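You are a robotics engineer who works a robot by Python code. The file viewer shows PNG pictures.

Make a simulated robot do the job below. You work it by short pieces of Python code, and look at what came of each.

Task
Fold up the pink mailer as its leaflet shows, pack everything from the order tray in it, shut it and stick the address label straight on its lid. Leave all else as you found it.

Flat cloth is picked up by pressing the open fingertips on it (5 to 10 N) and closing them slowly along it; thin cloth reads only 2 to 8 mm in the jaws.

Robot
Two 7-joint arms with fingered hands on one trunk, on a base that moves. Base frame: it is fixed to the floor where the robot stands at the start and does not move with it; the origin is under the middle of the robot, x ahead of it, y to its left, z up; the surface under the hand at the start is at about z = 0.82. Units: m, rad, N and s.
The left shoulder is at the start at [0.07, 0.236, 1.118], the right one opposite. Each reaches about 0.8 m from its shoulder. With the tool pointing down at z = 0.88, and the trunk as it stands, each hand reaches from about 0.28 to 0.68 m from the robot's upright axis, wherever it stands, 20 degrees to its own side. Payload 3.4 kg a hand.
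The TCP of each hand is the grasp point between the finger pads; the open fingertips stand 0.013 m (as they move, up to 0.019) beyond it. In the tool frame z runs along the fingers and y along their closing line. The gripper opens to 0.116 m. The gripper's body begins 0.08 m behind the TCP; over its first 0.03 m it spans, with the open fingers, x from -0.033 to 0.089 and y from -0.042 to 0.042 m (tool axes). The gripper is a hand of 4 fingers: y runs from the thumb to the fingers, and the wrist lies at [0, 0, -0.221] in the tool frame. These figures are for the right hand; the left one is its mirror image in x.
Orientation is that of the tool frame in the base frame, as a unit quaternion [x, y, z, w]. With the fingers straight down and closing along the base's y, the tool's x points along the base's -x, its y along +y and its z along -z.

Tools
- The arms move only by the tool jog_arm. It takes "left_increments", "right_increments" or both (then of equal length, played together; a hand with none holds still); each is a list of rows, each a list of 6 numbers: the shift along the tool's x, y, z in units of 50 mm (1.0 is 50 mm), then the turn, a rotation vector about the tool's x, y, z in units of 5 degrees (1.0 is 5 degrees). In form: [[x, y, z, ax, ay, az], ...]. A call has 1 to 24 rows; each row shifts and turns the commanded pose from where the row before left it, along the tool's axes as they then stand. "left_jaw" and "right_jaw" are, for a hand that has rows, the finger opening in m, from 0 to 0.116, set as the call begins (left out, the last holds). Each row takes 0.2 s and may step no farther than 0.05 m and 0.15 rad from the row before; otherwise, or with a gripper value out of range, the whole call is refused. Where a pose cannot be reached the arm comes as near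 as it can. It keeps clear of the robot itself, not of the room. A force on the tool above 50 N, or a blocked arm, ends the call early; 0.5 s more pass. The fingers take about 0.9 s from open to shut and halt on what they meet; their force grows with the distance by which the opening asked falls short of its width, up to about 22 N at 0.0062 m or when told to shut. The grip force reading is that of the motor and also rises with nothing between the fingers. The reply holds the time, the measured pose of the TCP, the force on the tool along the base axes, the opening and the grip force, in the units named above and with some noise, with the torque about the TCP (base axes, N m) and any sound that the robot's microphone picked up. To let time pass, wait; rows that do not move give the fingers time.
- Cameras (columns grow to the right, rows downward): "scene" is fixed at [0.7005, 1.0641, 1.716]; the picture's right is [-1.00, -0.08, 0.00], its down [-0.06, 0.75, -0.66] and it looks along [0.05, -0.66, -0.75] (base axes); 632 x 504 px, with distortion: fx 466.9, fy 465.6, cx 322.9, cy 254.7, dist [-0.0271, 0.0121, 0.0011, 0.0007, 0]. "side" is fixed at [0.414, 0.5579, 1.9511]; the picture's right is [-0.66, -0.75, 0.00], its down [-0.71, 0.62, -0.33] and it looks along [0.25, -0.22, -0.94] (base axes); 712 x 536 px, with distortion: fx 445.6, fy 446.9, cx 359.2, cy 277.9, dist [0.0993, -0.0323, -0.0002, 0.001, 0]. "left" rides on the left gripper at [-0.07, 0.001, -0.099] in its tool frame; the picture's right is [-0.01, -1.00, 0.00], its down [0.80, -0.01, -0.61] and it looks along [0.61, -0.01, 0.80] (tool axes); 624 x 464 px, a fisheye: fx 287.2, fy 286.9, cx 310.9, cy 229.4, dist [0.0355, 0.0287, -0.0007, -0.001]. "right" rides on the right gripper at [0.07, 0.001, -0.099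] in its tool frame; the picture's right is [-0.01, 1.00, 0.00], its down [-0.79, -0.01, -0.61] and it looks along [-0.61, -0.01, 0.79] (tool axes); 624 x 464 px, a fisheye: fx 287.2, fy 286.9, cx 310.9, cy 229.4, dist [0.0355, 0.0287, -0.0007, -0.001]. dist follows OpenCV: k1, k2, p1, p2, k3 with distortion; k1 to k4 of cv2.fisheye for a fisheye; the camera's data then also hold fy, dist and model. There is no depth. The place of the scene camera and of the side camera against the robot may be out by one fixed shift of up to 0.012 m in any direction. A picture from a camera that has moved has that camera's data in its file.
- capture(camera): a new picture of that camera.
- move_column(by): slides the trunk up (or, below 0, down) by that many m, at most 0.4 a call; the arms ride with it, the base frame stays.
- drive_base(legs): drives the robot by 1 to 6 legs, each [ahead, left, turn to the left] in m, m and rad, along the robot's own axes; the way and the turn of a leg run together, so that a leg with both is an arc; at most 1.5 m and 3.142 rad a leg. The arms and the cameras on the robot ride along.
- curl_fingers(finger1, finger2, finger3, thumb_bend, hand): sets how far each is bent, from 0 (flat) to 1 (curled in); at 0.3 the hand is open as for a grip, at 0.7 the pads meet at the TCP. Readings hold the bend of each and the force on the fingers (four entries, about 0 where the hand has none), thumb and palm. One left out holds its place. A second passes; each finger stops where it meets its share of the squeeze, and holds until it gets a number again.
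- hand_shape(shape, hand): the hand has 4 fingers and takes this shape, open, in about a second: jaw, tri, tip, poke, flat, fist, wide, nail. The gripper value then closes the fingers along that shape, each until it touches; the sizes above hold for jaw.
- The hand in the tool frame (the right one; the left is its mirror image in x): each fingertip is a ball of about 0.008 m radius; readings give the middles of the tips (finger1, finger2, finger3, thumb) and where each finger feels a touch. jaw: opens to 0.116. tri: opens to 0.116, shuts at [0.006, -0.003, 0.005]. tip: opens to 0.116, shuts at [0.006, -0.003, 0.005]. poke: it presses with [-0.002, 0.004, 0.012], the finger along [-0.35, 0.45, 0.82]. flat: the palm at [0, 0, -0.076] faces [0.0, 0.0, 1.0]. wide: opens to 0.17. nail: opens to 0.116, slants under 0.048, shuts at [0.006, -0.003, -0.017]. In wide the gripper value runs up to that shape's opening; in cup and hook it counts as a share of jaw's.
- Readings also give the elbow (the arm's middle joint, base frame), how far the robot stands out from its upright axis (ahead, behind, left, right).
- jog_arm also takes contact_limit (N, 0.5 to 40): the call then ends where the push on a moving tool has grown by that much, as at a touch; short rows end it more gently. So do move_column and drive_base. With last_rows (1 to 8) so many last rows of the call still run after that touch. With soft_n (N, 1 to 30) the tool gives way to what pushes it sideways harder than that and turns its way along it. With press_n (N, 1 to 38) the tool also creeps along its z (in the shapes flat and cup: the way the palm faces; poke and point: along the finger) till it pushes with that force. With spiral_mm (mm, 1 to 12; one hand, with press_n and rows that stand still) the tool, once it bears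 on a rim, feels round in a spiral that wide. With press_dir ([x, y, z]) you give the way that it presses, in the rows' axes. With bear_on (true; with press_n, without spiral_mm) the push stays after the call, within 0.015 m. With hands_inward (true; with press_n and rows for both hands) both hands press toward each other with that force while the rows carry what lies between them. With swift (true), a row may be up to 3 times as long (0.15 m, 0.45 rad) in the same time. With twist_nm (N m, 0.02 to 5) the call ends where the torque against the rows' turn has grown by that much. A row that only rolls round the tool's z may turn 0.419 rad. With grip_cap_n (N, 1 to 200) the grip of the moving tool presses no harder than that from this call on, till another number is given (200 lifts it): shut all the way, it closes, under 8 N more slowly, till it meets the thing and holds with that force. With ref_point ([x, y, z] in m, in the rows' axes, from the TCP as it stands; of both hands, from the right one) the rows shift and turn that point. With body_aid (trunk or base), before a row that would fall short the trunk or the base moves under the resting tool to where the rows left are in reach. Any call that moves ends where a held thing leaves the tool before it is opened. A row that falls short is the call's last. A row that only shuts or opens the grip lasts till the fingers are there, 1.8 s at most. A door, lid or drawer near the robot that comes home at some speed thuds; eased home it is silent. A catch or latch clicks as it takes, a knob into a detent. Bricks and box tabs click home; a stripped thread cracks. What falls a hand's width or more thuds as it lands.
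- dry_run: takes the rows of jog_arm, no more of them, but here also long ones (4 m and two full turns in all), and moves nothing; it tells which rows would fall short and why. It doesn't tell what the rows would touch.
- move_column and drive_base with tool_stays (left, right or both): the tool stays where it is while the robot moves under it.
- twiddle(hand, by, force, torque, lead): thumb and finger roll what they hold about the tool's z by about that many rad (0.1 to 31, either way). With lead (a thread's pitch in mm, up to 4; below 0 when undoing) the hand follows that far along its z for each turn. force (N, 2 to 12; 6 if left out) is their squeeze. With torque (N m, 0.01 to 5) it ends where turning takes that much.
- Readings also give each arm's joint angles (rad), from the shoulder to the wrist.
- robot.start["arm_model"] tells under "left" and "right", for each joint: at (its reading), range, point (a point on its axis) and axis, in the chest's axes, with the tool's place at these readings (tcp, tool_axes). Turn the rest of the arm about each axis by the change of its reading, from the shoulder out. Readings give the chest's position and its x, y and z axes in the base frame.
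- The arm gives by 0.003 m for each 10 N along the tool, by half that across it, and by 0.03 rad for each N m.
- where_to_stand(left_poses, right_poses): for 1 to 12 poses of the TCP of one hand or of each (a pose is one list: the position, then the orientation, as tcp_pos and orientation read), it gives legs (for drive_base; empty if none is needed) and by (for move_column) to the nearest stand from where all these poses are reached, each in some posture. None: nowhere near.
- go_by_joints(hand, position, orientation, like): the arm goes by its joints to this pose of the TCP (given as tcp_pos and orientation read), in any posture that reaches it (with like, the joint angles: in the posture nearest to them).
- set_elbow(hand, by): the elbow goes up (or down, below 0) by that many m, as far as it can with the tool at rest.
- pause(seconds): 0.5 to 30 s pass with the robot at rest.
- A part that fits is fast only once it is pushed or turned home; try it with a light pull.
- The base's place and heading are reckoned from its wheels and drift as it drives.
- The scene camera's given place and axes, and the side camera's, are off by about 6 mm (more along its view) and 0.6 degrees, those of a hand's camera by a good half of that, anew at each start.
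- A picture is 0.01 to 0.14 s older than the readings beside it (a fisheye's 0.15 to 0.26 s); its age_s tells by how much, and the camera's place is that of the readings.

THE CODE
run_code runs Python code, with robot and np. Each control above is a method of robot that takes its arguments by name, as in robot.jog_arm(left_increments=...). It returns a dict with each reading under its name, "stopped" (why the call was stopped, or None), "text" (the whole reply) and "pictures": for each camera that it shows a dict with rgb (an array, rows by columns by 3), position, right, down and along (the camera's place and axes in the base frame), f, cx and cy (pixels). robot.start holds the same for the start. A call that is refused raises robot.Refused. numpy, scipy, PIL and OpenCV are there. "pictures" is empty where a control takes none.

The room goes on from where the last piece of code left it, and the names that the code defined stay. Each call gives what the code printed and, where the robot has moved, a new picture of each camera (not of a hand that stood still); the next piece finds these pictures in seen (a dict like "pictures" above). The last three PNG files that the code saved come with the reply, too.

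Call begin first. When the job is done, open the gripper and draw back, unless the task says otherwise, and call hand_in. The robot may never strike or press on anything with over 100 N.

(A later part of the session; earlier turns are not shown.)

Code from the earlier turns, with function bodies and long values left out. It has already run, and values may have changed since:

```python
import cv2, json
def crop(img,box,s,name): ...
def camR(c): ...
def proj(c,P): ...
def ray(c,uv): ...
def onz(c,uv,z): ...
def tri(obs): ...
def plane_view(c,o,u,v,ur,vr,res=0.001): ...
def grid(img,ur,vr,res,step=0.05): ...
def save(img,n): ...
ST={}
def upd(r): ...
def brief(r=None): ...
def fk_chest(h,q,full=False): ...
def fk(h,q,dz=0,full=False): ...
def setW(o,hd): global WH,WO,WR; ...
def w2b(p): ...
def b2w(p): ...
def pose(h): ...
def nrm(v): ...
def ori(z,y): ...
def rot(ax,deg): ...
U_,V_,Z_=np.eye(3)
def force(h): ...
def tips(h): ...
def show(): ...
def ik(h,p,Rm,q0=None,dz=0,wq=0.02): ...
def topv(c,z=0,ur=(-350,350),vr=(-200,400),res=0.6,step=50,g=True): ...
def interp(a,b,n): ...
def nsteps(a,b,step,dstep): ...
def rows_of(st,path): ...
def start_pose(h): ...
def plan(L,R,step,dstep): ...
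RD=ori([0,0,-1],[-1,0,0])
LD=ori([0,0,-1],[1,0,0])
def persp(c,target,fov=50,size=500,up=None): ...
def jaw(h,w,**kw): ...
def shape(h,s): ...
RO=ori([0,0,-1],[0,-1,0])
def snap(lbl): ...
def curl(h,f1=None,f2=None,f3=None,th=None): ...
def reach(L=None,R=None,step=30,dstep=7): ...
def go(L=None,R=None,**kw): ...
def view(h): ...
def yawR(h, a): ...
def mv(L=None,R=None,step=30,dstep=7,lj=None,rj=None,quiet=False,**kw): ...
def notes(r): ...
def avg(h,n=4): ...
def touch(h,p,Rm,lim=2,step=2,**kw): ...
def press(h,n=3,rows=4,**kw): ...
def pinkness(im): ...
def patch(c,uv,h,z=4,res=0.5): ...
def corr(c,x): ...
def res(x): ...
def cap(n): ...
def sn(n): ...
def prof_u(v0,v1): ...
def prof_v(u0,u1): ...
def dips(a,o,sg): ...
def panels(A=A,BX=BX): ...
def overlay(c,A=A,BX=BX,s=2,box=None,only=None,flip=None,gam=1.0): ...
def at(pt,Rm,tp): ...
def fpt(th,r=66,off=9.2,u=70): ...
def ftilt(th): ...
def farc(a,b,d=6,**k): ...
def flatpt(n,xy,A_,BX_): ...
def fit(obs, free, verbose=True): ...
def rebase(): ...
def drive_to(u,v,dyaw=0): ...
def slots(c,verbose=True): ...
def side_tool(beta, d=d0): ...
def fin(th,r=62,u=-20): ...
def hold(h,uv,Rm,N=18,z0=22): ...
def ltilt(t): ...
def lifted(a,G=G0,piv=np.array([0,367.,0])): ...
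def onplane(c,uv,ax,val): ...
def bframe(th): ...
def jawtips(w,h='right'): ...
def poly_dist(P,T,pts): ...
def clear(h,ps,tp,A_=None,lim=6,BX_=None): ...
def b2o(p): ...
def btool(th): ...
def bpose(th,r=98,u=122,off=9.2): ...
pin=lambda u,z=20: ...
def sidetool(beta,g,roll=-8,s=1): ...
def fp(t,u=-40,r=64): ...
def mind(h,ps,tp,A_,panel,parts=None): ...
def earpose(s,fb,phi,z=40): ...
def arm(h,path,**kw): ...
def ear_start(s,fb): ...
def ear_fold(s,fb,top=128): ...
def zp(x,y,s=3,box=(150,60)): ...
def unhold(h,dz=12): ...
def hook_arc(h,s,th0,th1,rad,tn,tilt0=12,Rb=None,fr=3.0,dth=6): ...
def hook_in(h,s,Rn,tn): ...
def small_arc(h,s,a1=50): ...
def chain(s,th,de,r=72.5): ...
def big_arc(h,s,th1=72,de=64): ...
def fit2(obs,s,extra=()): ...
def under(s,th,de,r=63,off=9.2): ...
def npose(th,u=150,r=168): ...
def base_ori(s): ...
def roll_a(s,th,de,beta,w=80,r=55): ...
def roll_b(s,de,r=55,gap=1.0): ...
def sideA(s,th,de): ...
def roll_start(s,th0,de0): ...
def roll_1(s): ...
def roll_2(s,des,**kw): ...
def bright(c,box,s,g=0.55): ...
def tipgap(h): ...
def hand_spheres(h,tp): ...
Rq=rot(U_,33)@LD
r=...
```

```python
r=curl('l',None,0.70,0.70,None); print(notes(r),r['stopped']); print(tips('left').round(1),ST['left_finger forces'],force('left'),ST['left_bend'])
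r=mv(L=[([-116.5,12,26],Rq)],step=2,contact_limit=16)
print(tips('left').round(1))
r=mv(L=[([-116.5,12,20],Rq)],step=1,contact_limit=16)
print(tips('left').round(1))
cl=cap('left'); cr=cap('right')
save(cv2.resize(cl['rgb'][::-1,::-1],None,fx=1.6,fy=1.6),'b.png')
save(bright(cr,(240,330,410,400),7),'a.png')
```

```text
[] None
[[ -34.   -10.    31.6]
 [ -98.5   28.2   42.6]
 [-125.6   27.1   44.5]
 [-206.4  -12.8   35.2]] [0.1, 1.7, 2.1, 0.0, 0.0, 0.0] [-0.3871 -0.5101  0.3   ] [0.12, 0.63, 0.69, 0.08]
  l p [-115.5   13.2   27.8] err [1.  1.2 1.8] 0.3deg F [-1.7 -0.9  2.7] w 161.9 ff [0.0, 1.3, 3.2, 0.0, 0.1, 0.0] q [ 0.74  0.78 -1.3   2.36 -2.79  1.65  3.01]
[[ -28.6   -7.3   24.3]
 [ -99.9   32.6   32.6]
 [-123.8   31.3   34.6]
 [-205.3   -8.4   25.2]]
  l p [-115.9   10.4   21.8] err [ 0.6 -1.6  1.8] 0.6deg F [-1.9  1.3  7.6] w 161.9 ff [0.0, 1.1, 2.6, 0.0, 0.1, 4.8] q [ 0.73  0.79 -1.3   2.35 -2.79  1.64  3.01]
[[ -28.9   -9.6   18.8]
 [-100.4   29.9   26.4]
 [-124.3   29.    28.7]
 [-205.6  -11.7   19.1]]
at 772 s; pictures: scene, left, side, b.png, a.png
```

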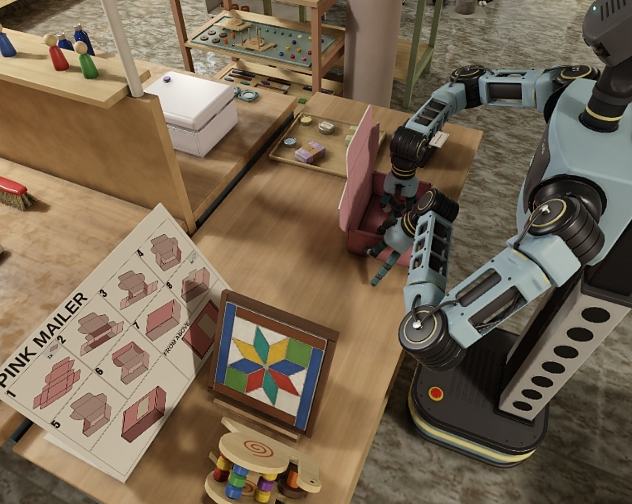

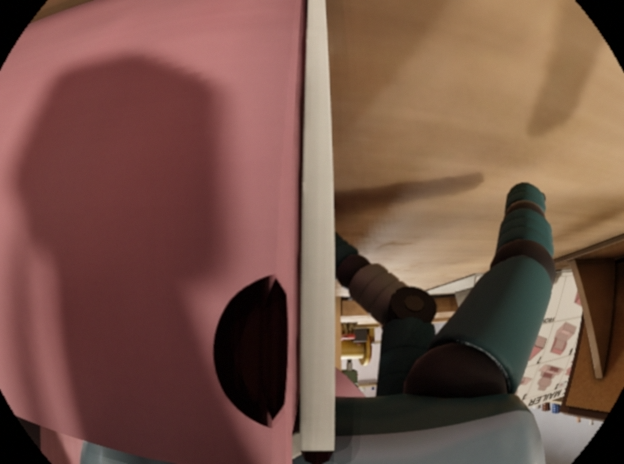

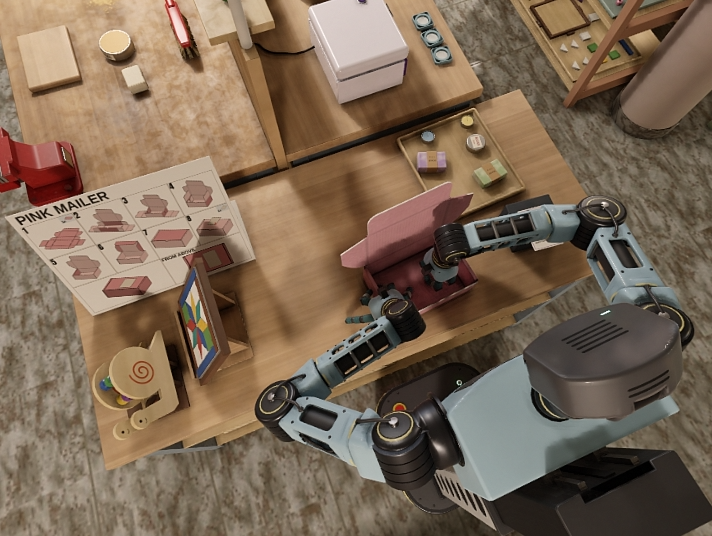

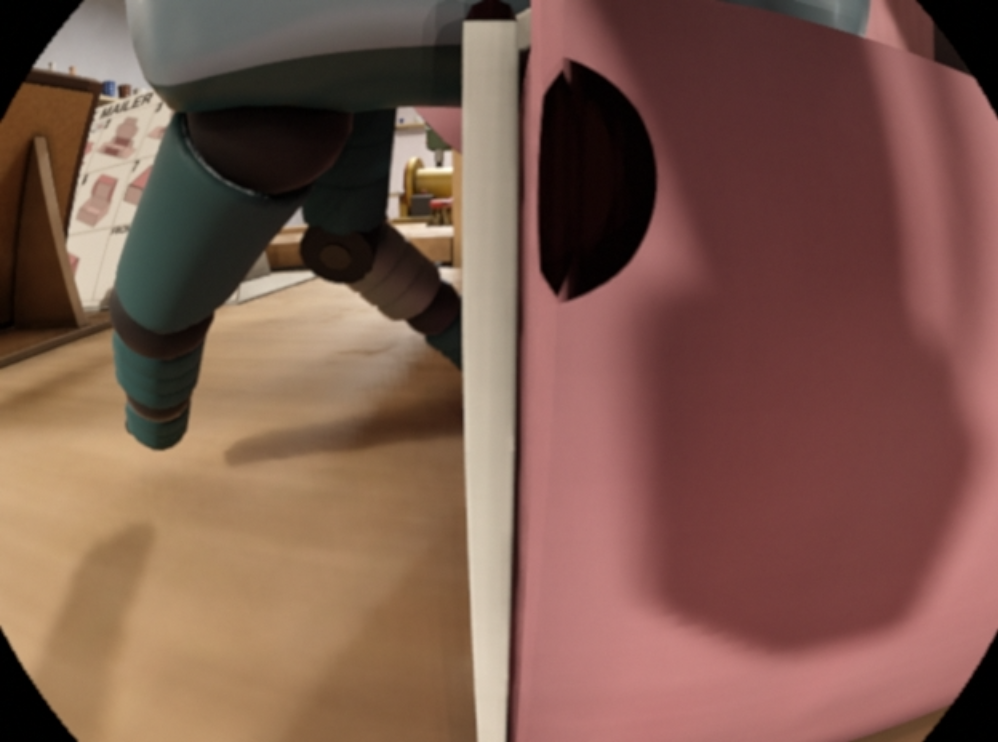

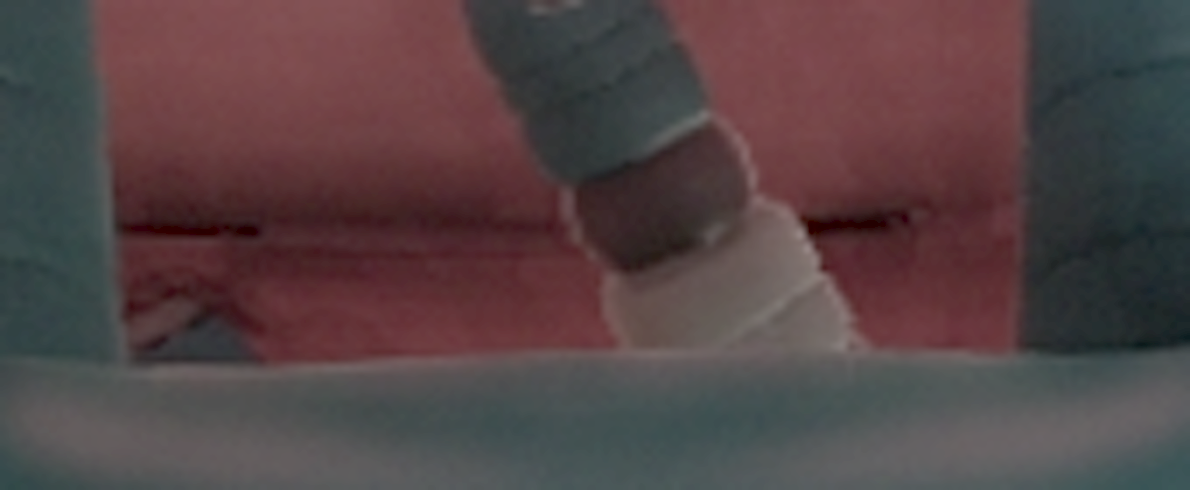

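```python
r=mv(L=[([-116.5,10,16.5],Rq)],step=0.7,contact_limit=14)
print(tips('left').round(1)); print(r['text'][-600:])
cr=cap('right'); save(bright(cr,(240,330,410,400),7),'a.png')
```

```text
l p [-116.8    9.3   17.8] err [-0.3 -0.7  1.3] 1.2deg F [-1.3  4.  17.2] w 164.3 ff [0.0, 0.6, 2.5, 0.0, 0.0, 15.0] q [ 0.73  0.78 -1.3   2.34 -2.78  1.64  3.  ]
[[ -28.6  -12.2   16.3]
 [-102.5   28.9   22. ]
 [-125.4   28.2   23.3]
 [-206.5  -12.6   15.6]]
ger forces: [0.0, 0.0, 0.0, 0.0, 0.0, 0.0]
right_fingertips: [[0.0193, 0.0057, 0.0039], [-0.0195, 0.0053, 0.0037], [-0.019, -0.0051, 0.0025], [0.0182, -0.003, 0.0038]]
right_joint angles: [1.19, 0.482, -1.492, 1.869, -1.922, 1.574, 1.312]
right_elbow: [0.393, -0.114, 1.0681]
left joints allow a turn about the tool's z of: [6.283, 0.0]
trunk travel left (down, up): [-0.666, 0.274]
robot x, y, heading: [0.2055, 0.2994, -0.307]
stands out: [0.442, 0.263, 0.478, 0.395]
chest position: [0.206, 0.3002, 1.1587]
chest axes: [[0.9528, -0.3037, -0.0004], [0.3037, 0.9528, -0.0003], [0.0004, 0.0002, 1.0]]
at 774 s; pictures: scene, left, side, a.png
```

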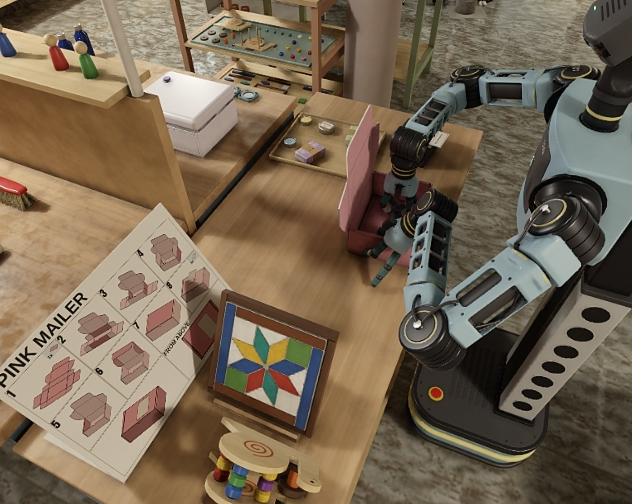

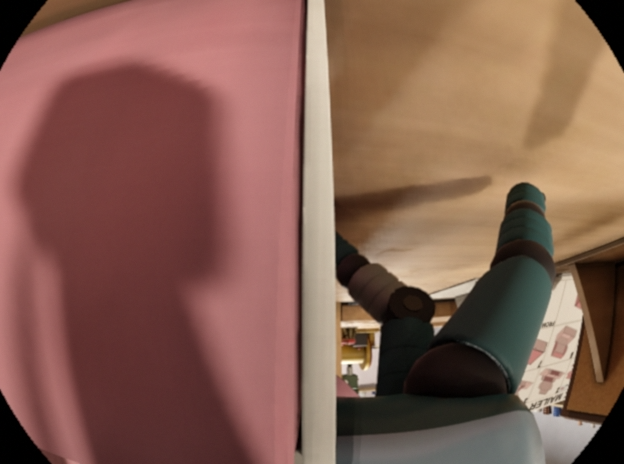

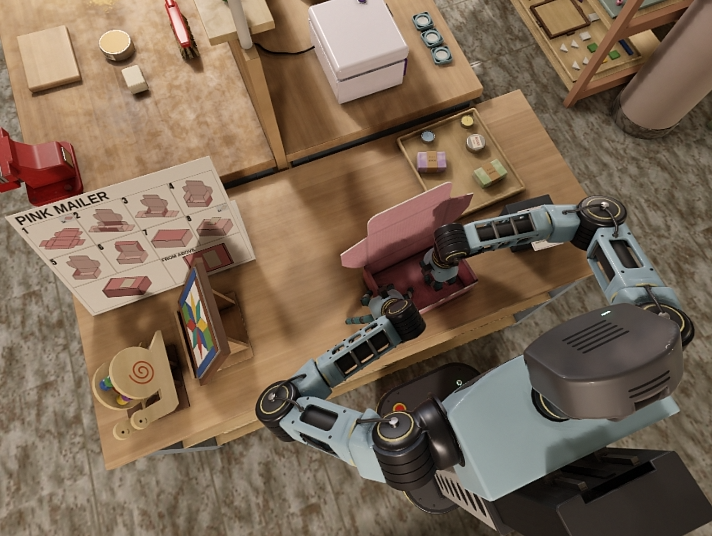

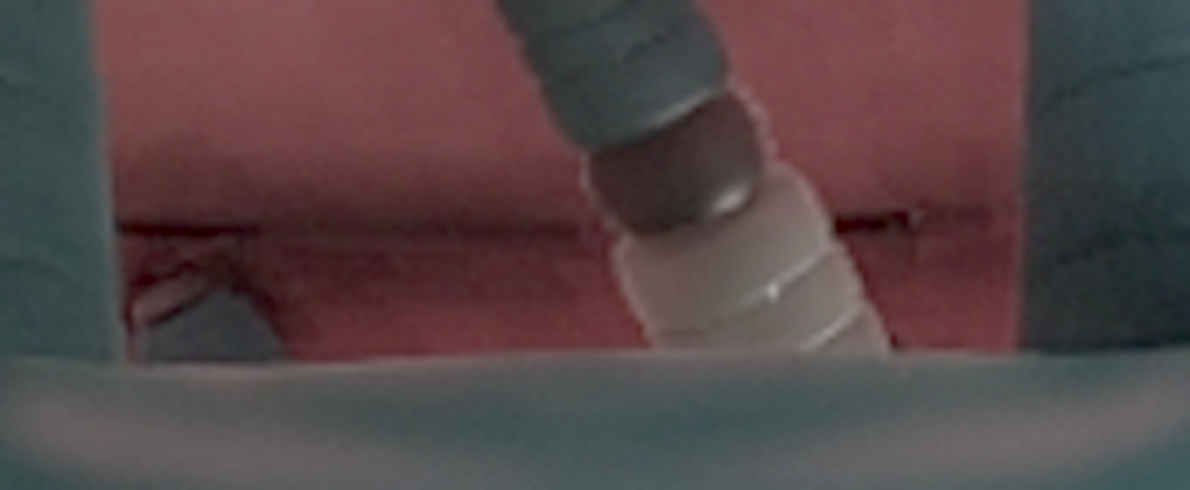

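```python
r=upd(robot.jog_arm(left_increments=[[0]*6],grip_cap_n=200)); print(notes(r))
r=curl('l',None,0.8,0.8,None); print(notes(r),r['stopped']); print(tips('left').round(1),ST['left_finger forces'],force('left'),ST['left_bend'])
r=upd(robot.pause(seconds=1)); print(notes(r)); print(tips('left').round(1),ST['left_finger forces'],force('left'),ST['left_bend'])
cr=cap('right'); save(bright(cr,(240,330,410,400),7),'a.png')
```

```text
[]
[] None
[[ -29.1  -13.5   16.3]
 [-104.3   27.3   21.6]
 [-124.8   26.1   24.2]
 [-207.   -14.3   15.7]] [0.0, 4.6, 6.1, 0.0, 0.0, 16.1] [-1.025  3.248 15.1  ] [0.03, 0.66, 0.7, 0.08]
[]
[[ -29.1  -13.5   16.3]
 [-104.3   27.3   21.6]
 [-124.8   26.1   24.2]
 [-207.   -14.3   15.7]] [0.0, 4.5, 6.1, 0.0, 0.0, 16.1] [-0.8074  3.6122 16.6   ] [0.03, 0.66, 0.7, 0.08]
at 778 s; pictures: scene, side, a.png
```

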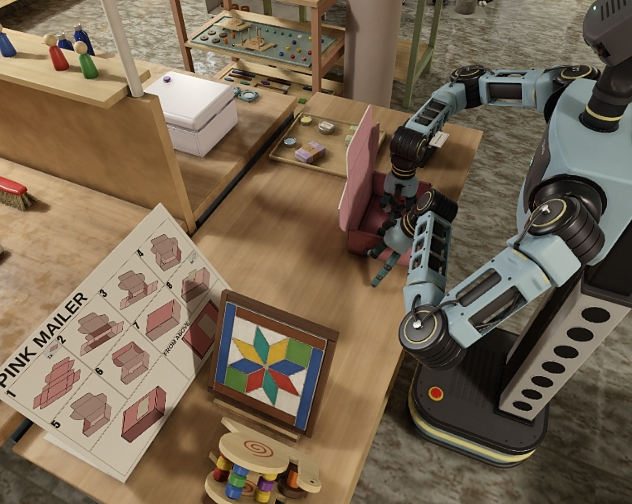

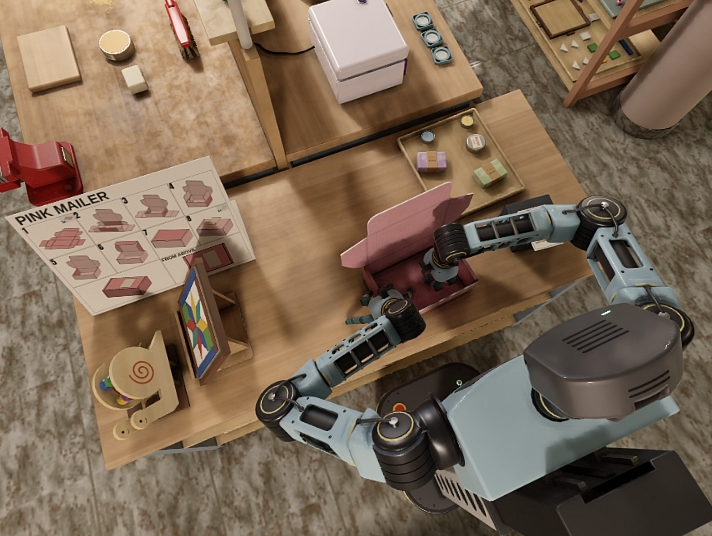

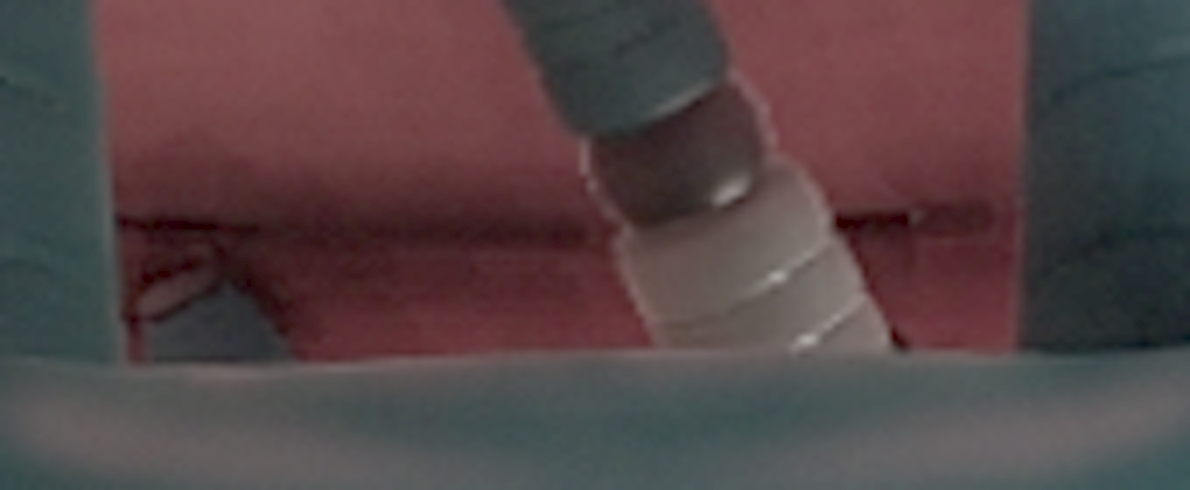

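```python
for b in [0.64,0.60]:
    r=curl('l',None,b,None,None); print(notes(r),r['stopped']); print(tips('left').round(1)[1:3],ST['left_finger forces'],force('left'),ST['left_bend'])
cr=cap('right'); save(bright(cr,(240,330,410,400),7),'a.png')
```

```text
[] None
[[-102.4   28.3   20.3]
 [-124.9   26.5   23.5]] [0.0, 0.2, 4.9, 0.0, 0.1, 15.9] [-2.5039  2.9783 15.8   ] [0.03, 0.64, 0.71, 0.08]
[] None
[[ -97.8   28.5   20.1]
 [-124.9   26.5   23.5]] [0.1, 0.1, 4.7, 0.1, 0.0, 15.9] [-2.7475  3.5357 15.3   ] [0.03, 0.61, 0.71, 0.08]
at 779 s; pictures: scene, side, a.png
```

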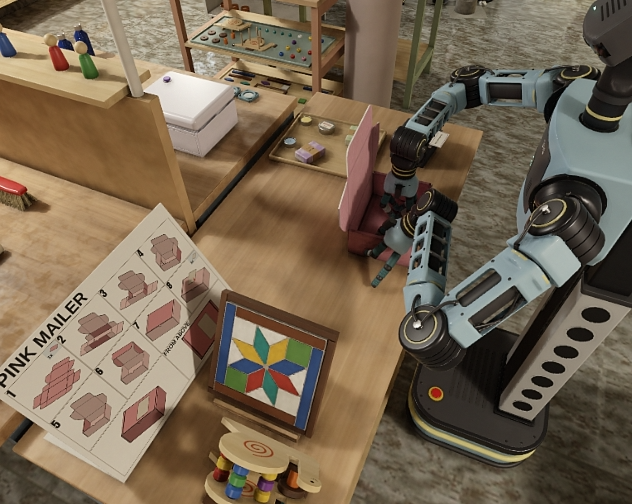

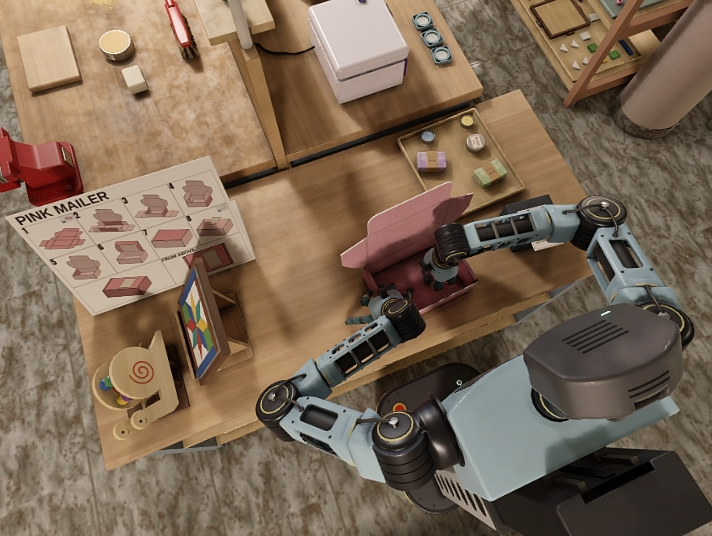

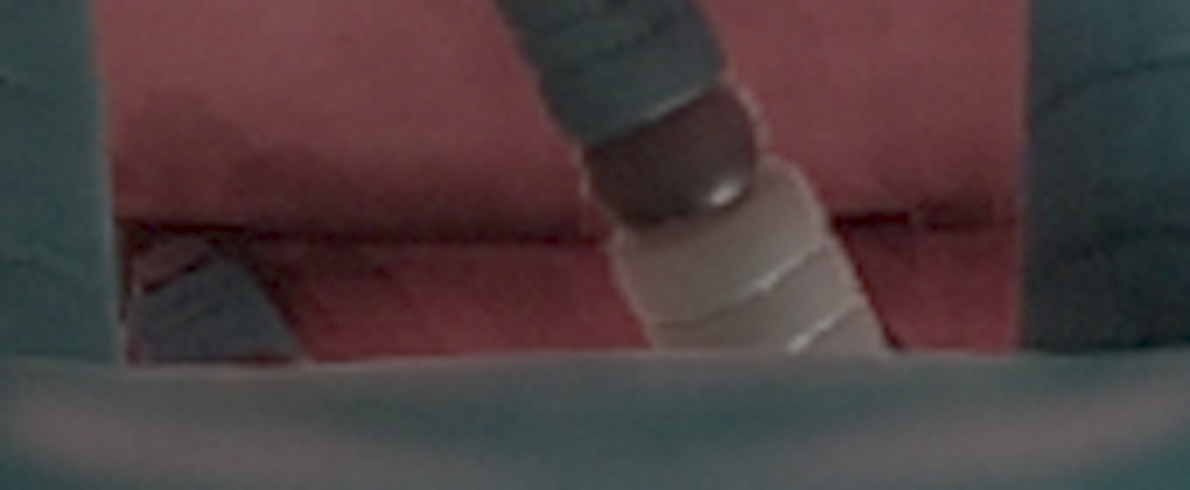

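```python
r=curl('l',None,None,0.64,None); print(notes(r))
r=mv(L=[([-116.5,10,26],Rq)],step=1)
r=mv(L=[([-116.5,10,42],Rq)],step=3)
print(tips('left').round(1))
cl=cap('left'); cr=cap('right')
save(cv2.resize(cl['rgb'][::-1,::-1],None,fx=1.6,fy=1.6),'b.png')
save(bright(cr,(240,330,410,400),7),'a.png')
```

```text
[]
  l p [-118.1    9.6   22.7] err [-1.6 -0.4 -3.3] 1.7deg F [ 0.6 -0.2  0.3] w 164.3 ff [0.0, 0.0, 0.0, 0.0, 0.0, 0.2] q [ 0.73  0.79 -1.31  2.36 -2.84  1.65  3.01]
  l p [-115.3    9.9   42.4] err [ 1.2 -0.1  0.4] 0.4deg F [-0.4  0.3 -1. ] w 164.3 ff [0.0, 0.0, 0.0, 0.0, 0.0, 0.1] q [ 0.75  0.78 -1.26  2.39 -2.76  1.7   2.99]
[[ -25.4  -11.7   40. ]
 [ -93.5   28.4   47.7]
 [-132.    28.4   50. ]
 [-205.1  -11.7   40.1]]
at 785 s; pictures: scene, left, side, b.png, a.png
```

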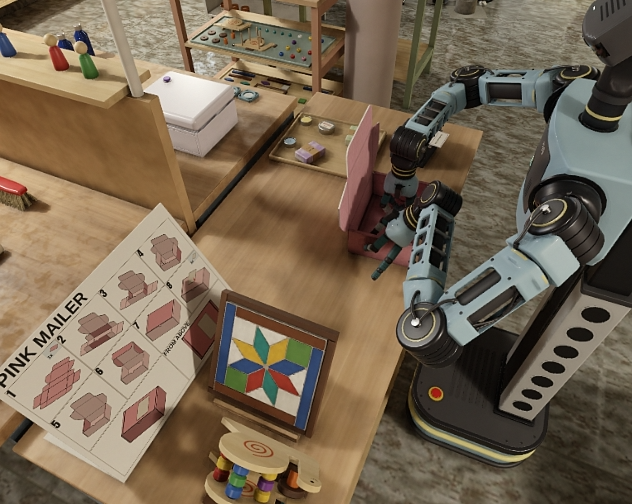

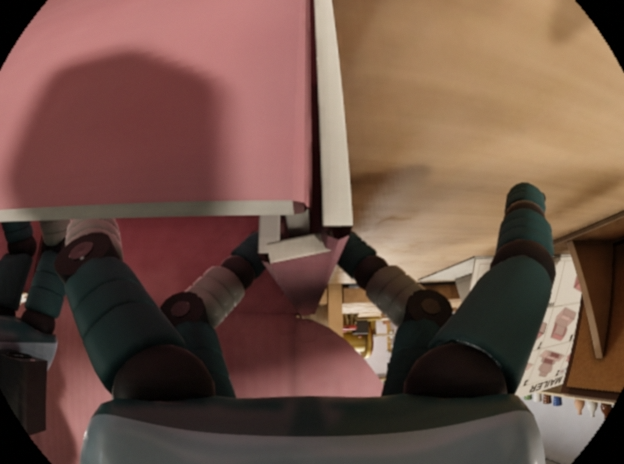

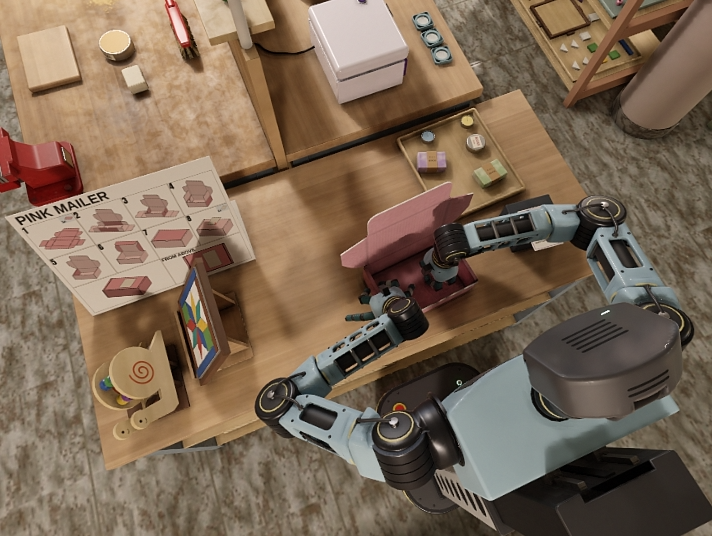

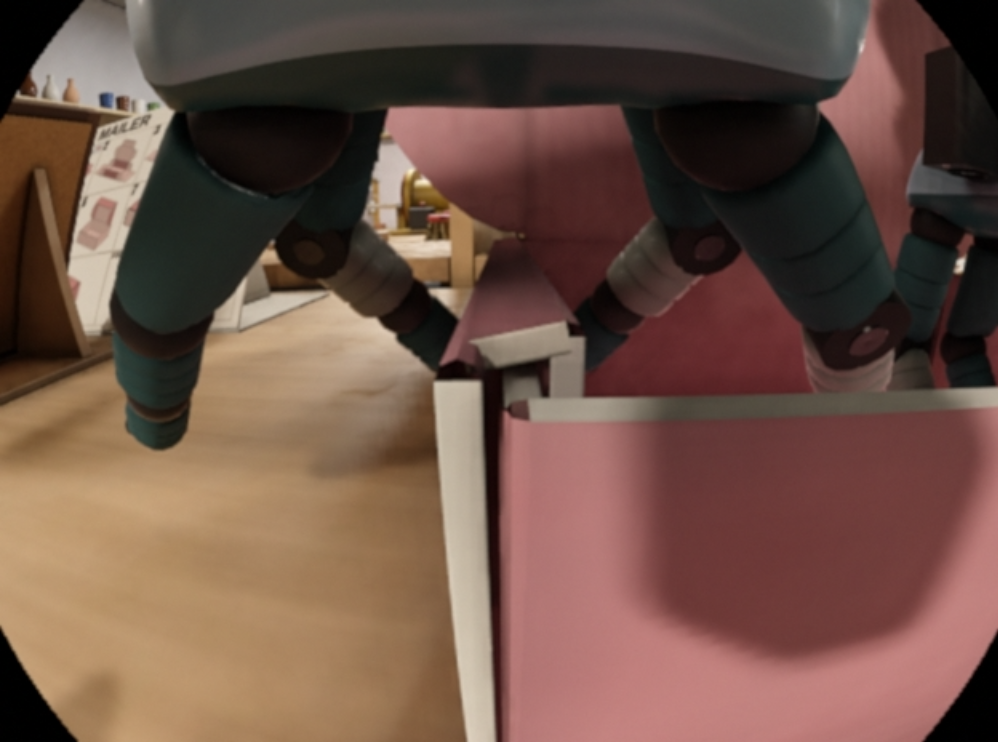

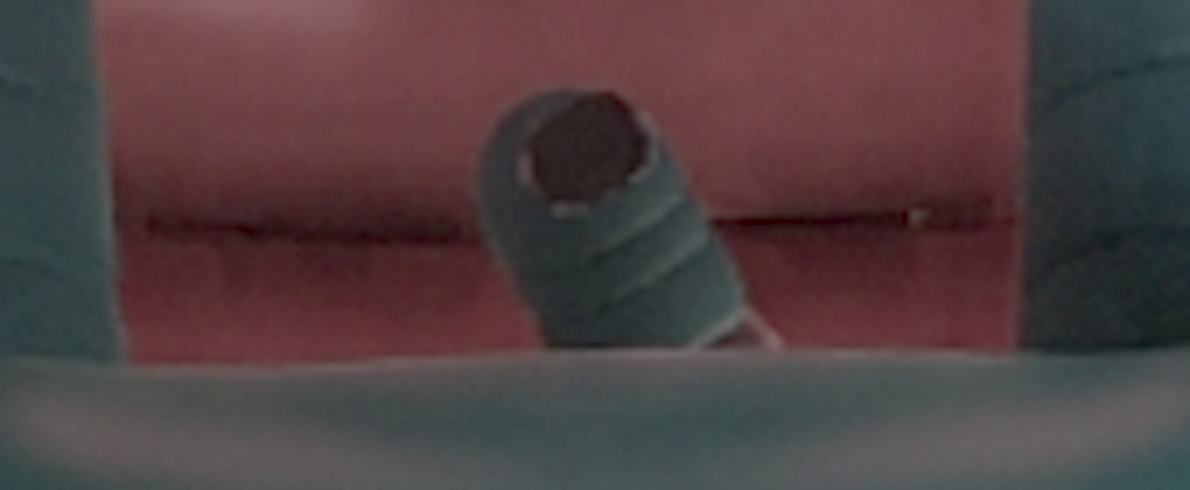

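```python
clL=cl
unhold('r')
go(R=[([60,-8,130],RO),([100,-30,130],RD)],step=25,rj=50)
Rr=rot(U_,33)@RD
go(R=[([115,0,110],rot(U_,15)@RD),([115,10,80],Rr),([115,10,42],Rr)],step=12,contact_limit=6)
cr=cap('right')
save(np.hstack([cv2.resize(clL['rgb'][::-1,::-1][130:380,220:420],None,fx=3,fy=3,interpolation=cv2.INTER_CUBIC),cv2.resize(cr['rgb'][::-1,::-1][130:380,220:420],None,fx=3,fy=3,interpolation=cv2.INTER_CUBIC)]),'a.png')
```

```text
r p [101.7 -29.1 130.5] err [1.7 0.9 0.5] 0.2deg F [ 0.5 -0.4 -0.3] w 49.7 ff [0.0, 0.0, 0.0, 0.1, 0.1, 0.1] q [ 1.36  0.69 -1.31  2.12 -1.66  1.76  2.91]
  r p [115.1  10.7  42.3] err [0.1 0.7 0.3] 0.3deg F [-0.3 -0.4  0. ] w 49.7 ff [0.0, 0.0, 0.0, 0.1, 0.0, 0.0] q [ 1.05  0.83 -1.5   2.35 -2.62  1.51  3.02]
at 795 s; pictures: scene, right, side, a.png
```

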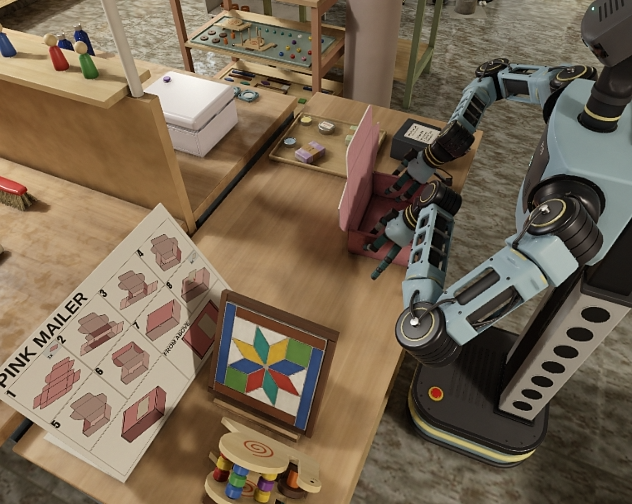

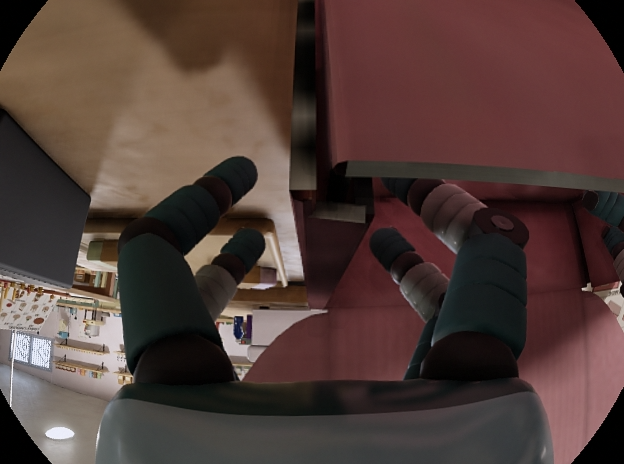

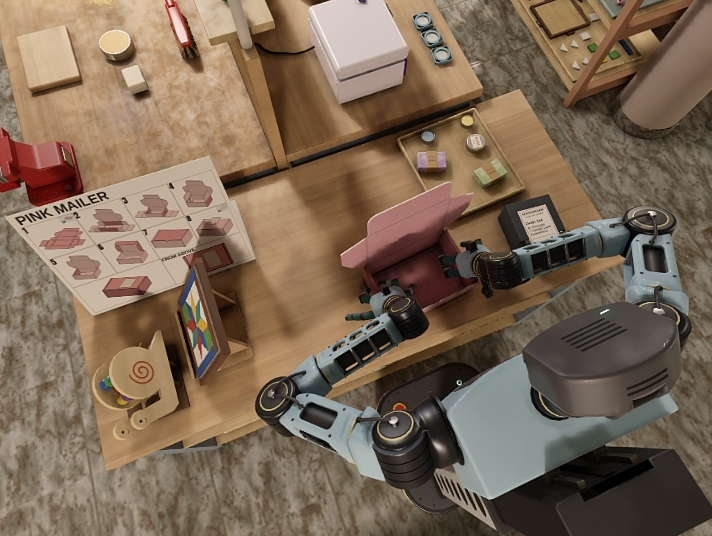

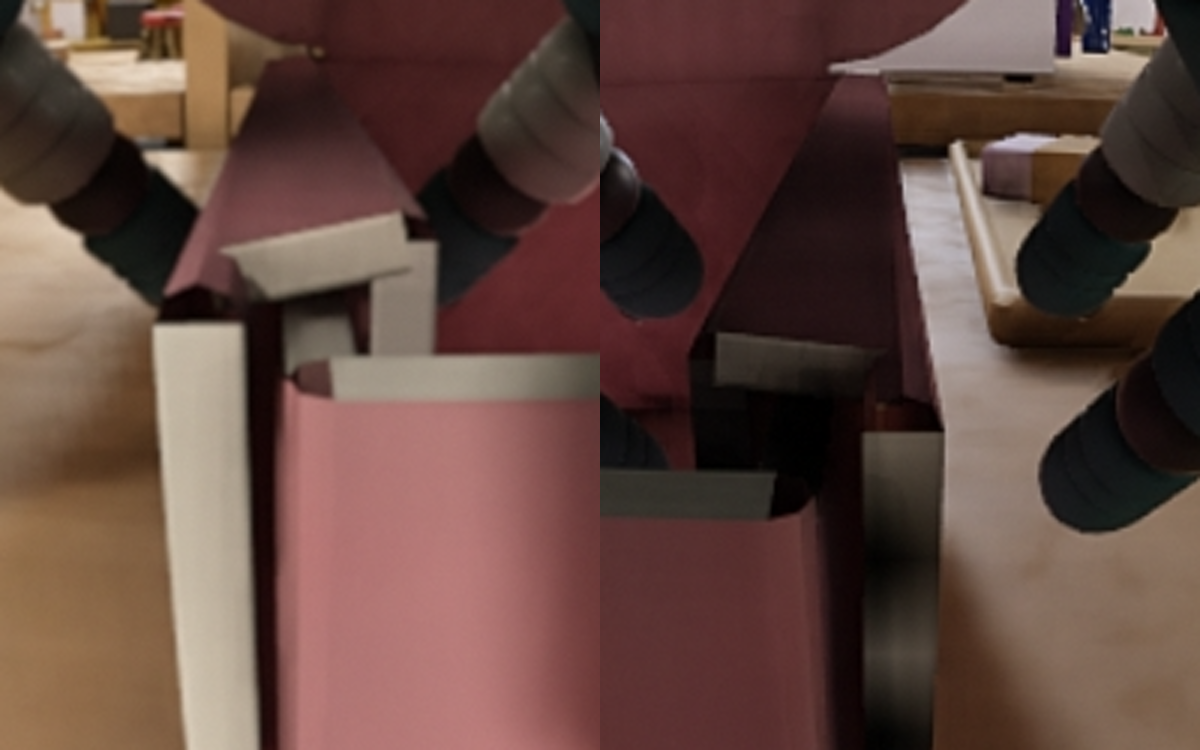

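```python
go(L=[([-115,10,85],Rq),([-114,0,115],LD)],R=[([115,10,85],Rr),([115,0,115],rot(U_,10)@RD)],step=15)
r=jaw('l',0); print(notes(r),tips('left').round(1))
go(L=[([-114,0,95],LD)],step=8)
cl=cap('left'); save(cv2.resize(cl['rgb'][::-1,::-1],None,fx=1.6,fy=1.6),'b.png')
save(overlay(cl,s=2,flip=True,only=['SL','PL','IL','F']),'c.png')
```

```text
l p [-113.6    1.1  116. ] err [0.4 1.1 1. ] 0.3deg F [ 0.  -0.4  0.3] w 164.3 ff [0.1, 0.0, 0.0, 0.0, 0.1, 0.0] q [ 1.03  0.63 -1.    2.08 -1.86  1.96  2.9 ]
  r p [114.2  -1.4 113.9] err [-0.8 -1.4 -1.1] 0.5deg F [ 0.2 -0.5 -0.3] w 49.7 ff [0.0, 0.0, 0.0, 0.0, 0.0, 0.0] q [ 1.21  0.73 -1.22  2.17 -1.91  1.76  2.85]
[] [[ -56.2  -18.1  111.8]
 [-101.4   19.3  110.9]
 [-123.6   19.8  110.4]
 [-169.1  -17.6  109.8]]
  l p [-113.9   -0.5   94.4] err [ 0.1 -0.5 -0.6] 0.3deg F [1.4 1.1 0.7] w 32.5 ff [0.1, 0.1, 0.0, 0.0, 0.1, 0.0] q [ 1.06  0.68 -1.1   2.08 -1.86  1.86  2.9 ]
at 800 s; pictures: scene, right, left, side, b.png, c.png
```

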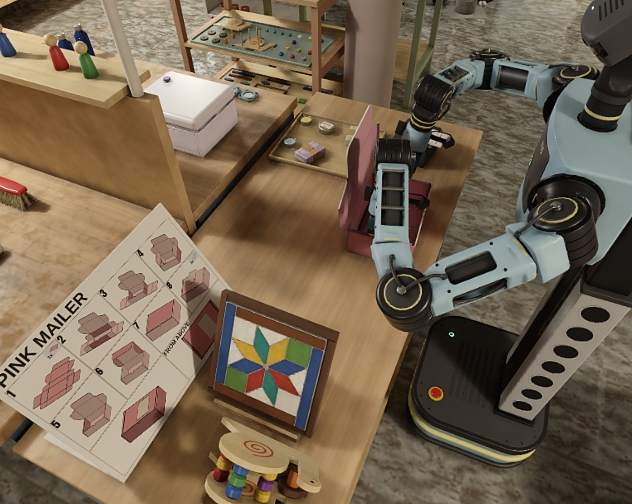

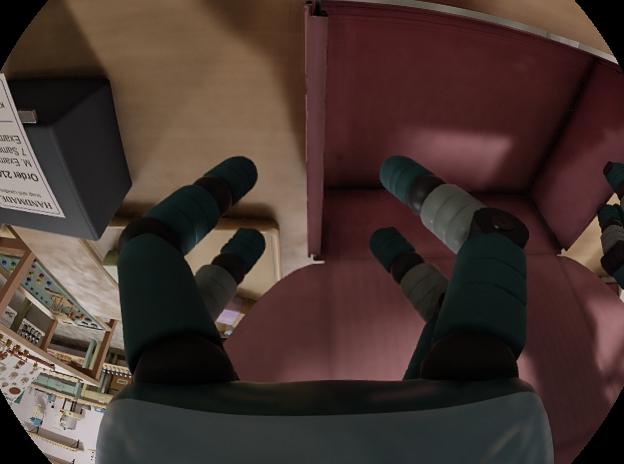

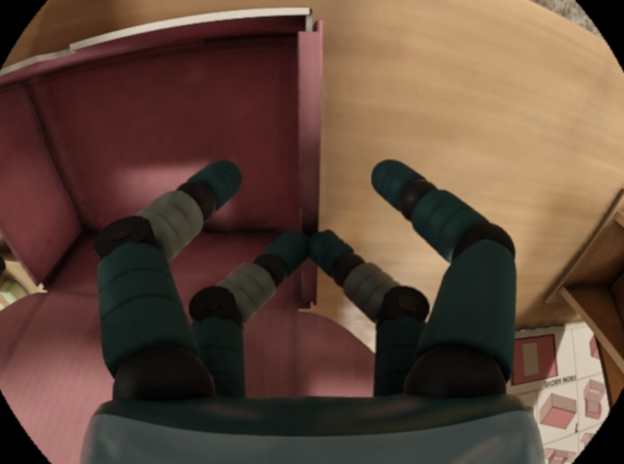

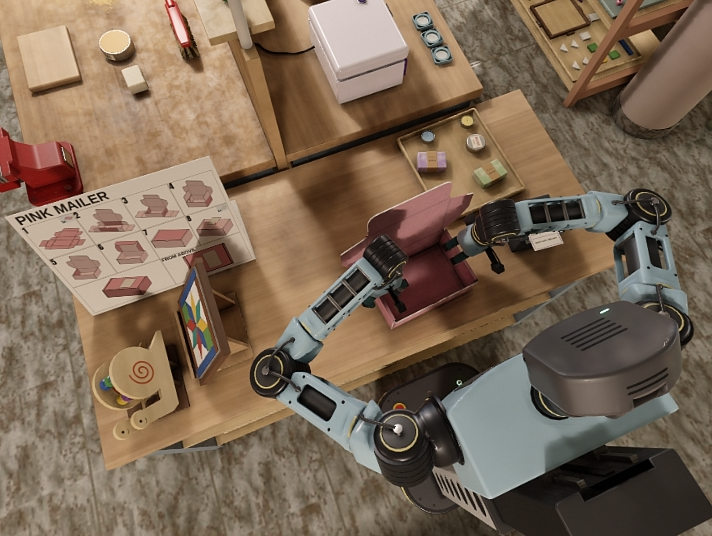

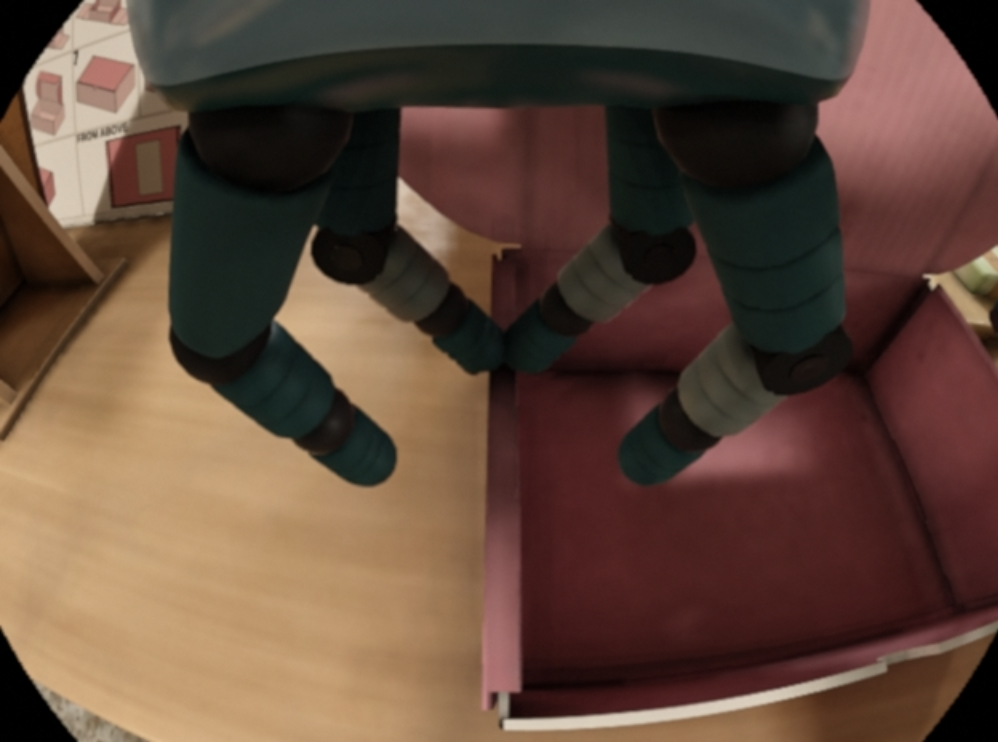

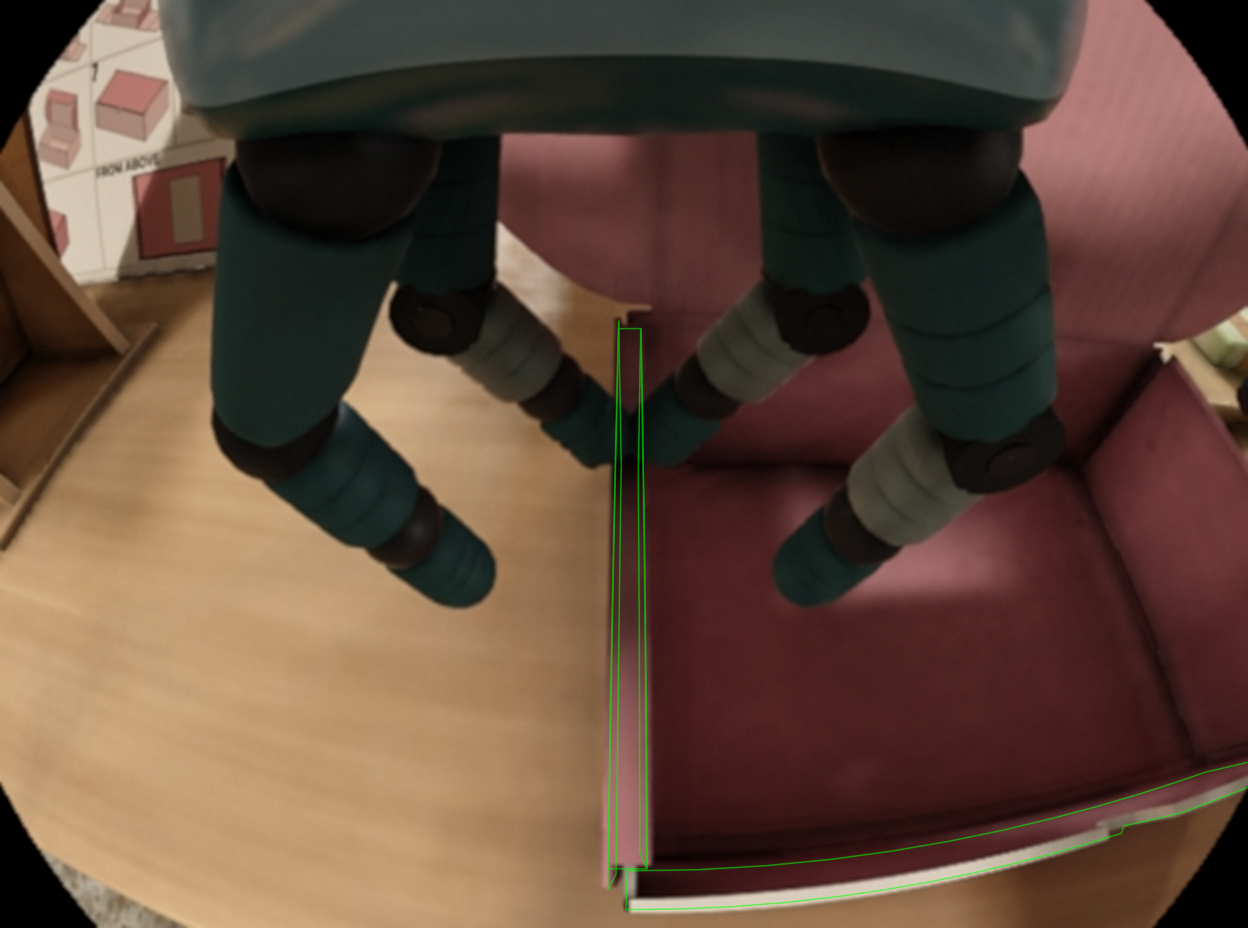

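```python
r=upd(robot.pause(seconds=1)); print(tips('left').round(1))
for n in [4,12,22]:
    press('l',n,8); print(tips('left').round(1)[:, [0,2]].T)
cr=cap('right'); save(bright(cr,(470,20,624,300),4),'a.png')
```

```text
[[-107.   -20.    90.1]
 [-109.3   18.4   88.6]
 [-118.5   18.4   89.2]
 [-117.4  -19.4   89.6]]
  press>> [] [-114.3   -0.7   88.8] [0.4 0.3 3.8] [0.1, 0.1, 0.0, 0.1, 0.0, 0.0]
[[-105.8 -109.7 -120.5 -117.8]
 [  83.4   83.    84.1   84. ]]
  press>> ['heard: click, click, click, click'] [-114.2    0.5   87.8] [-0.2  0.7 11.9] [0.0, 0.0, 0.0, 0.0, 0.0, 0.0]
[[-107.1 -108.6 -119.3 -117.8]
 [  84.3   84.3   83.6   82.8]]
  press>> [] [-114.2    0.5   87.6] [-0.1 -0.  22.4] [0.0, 0.1, 0.0, 0.0, 0.1, 0.0]
[[-107.1 -108.5 -119.2 -117.8]
 [  84.1   84.1   83.4   82.6]]
at 809 s; pictures: scene, left, side, a.png
```

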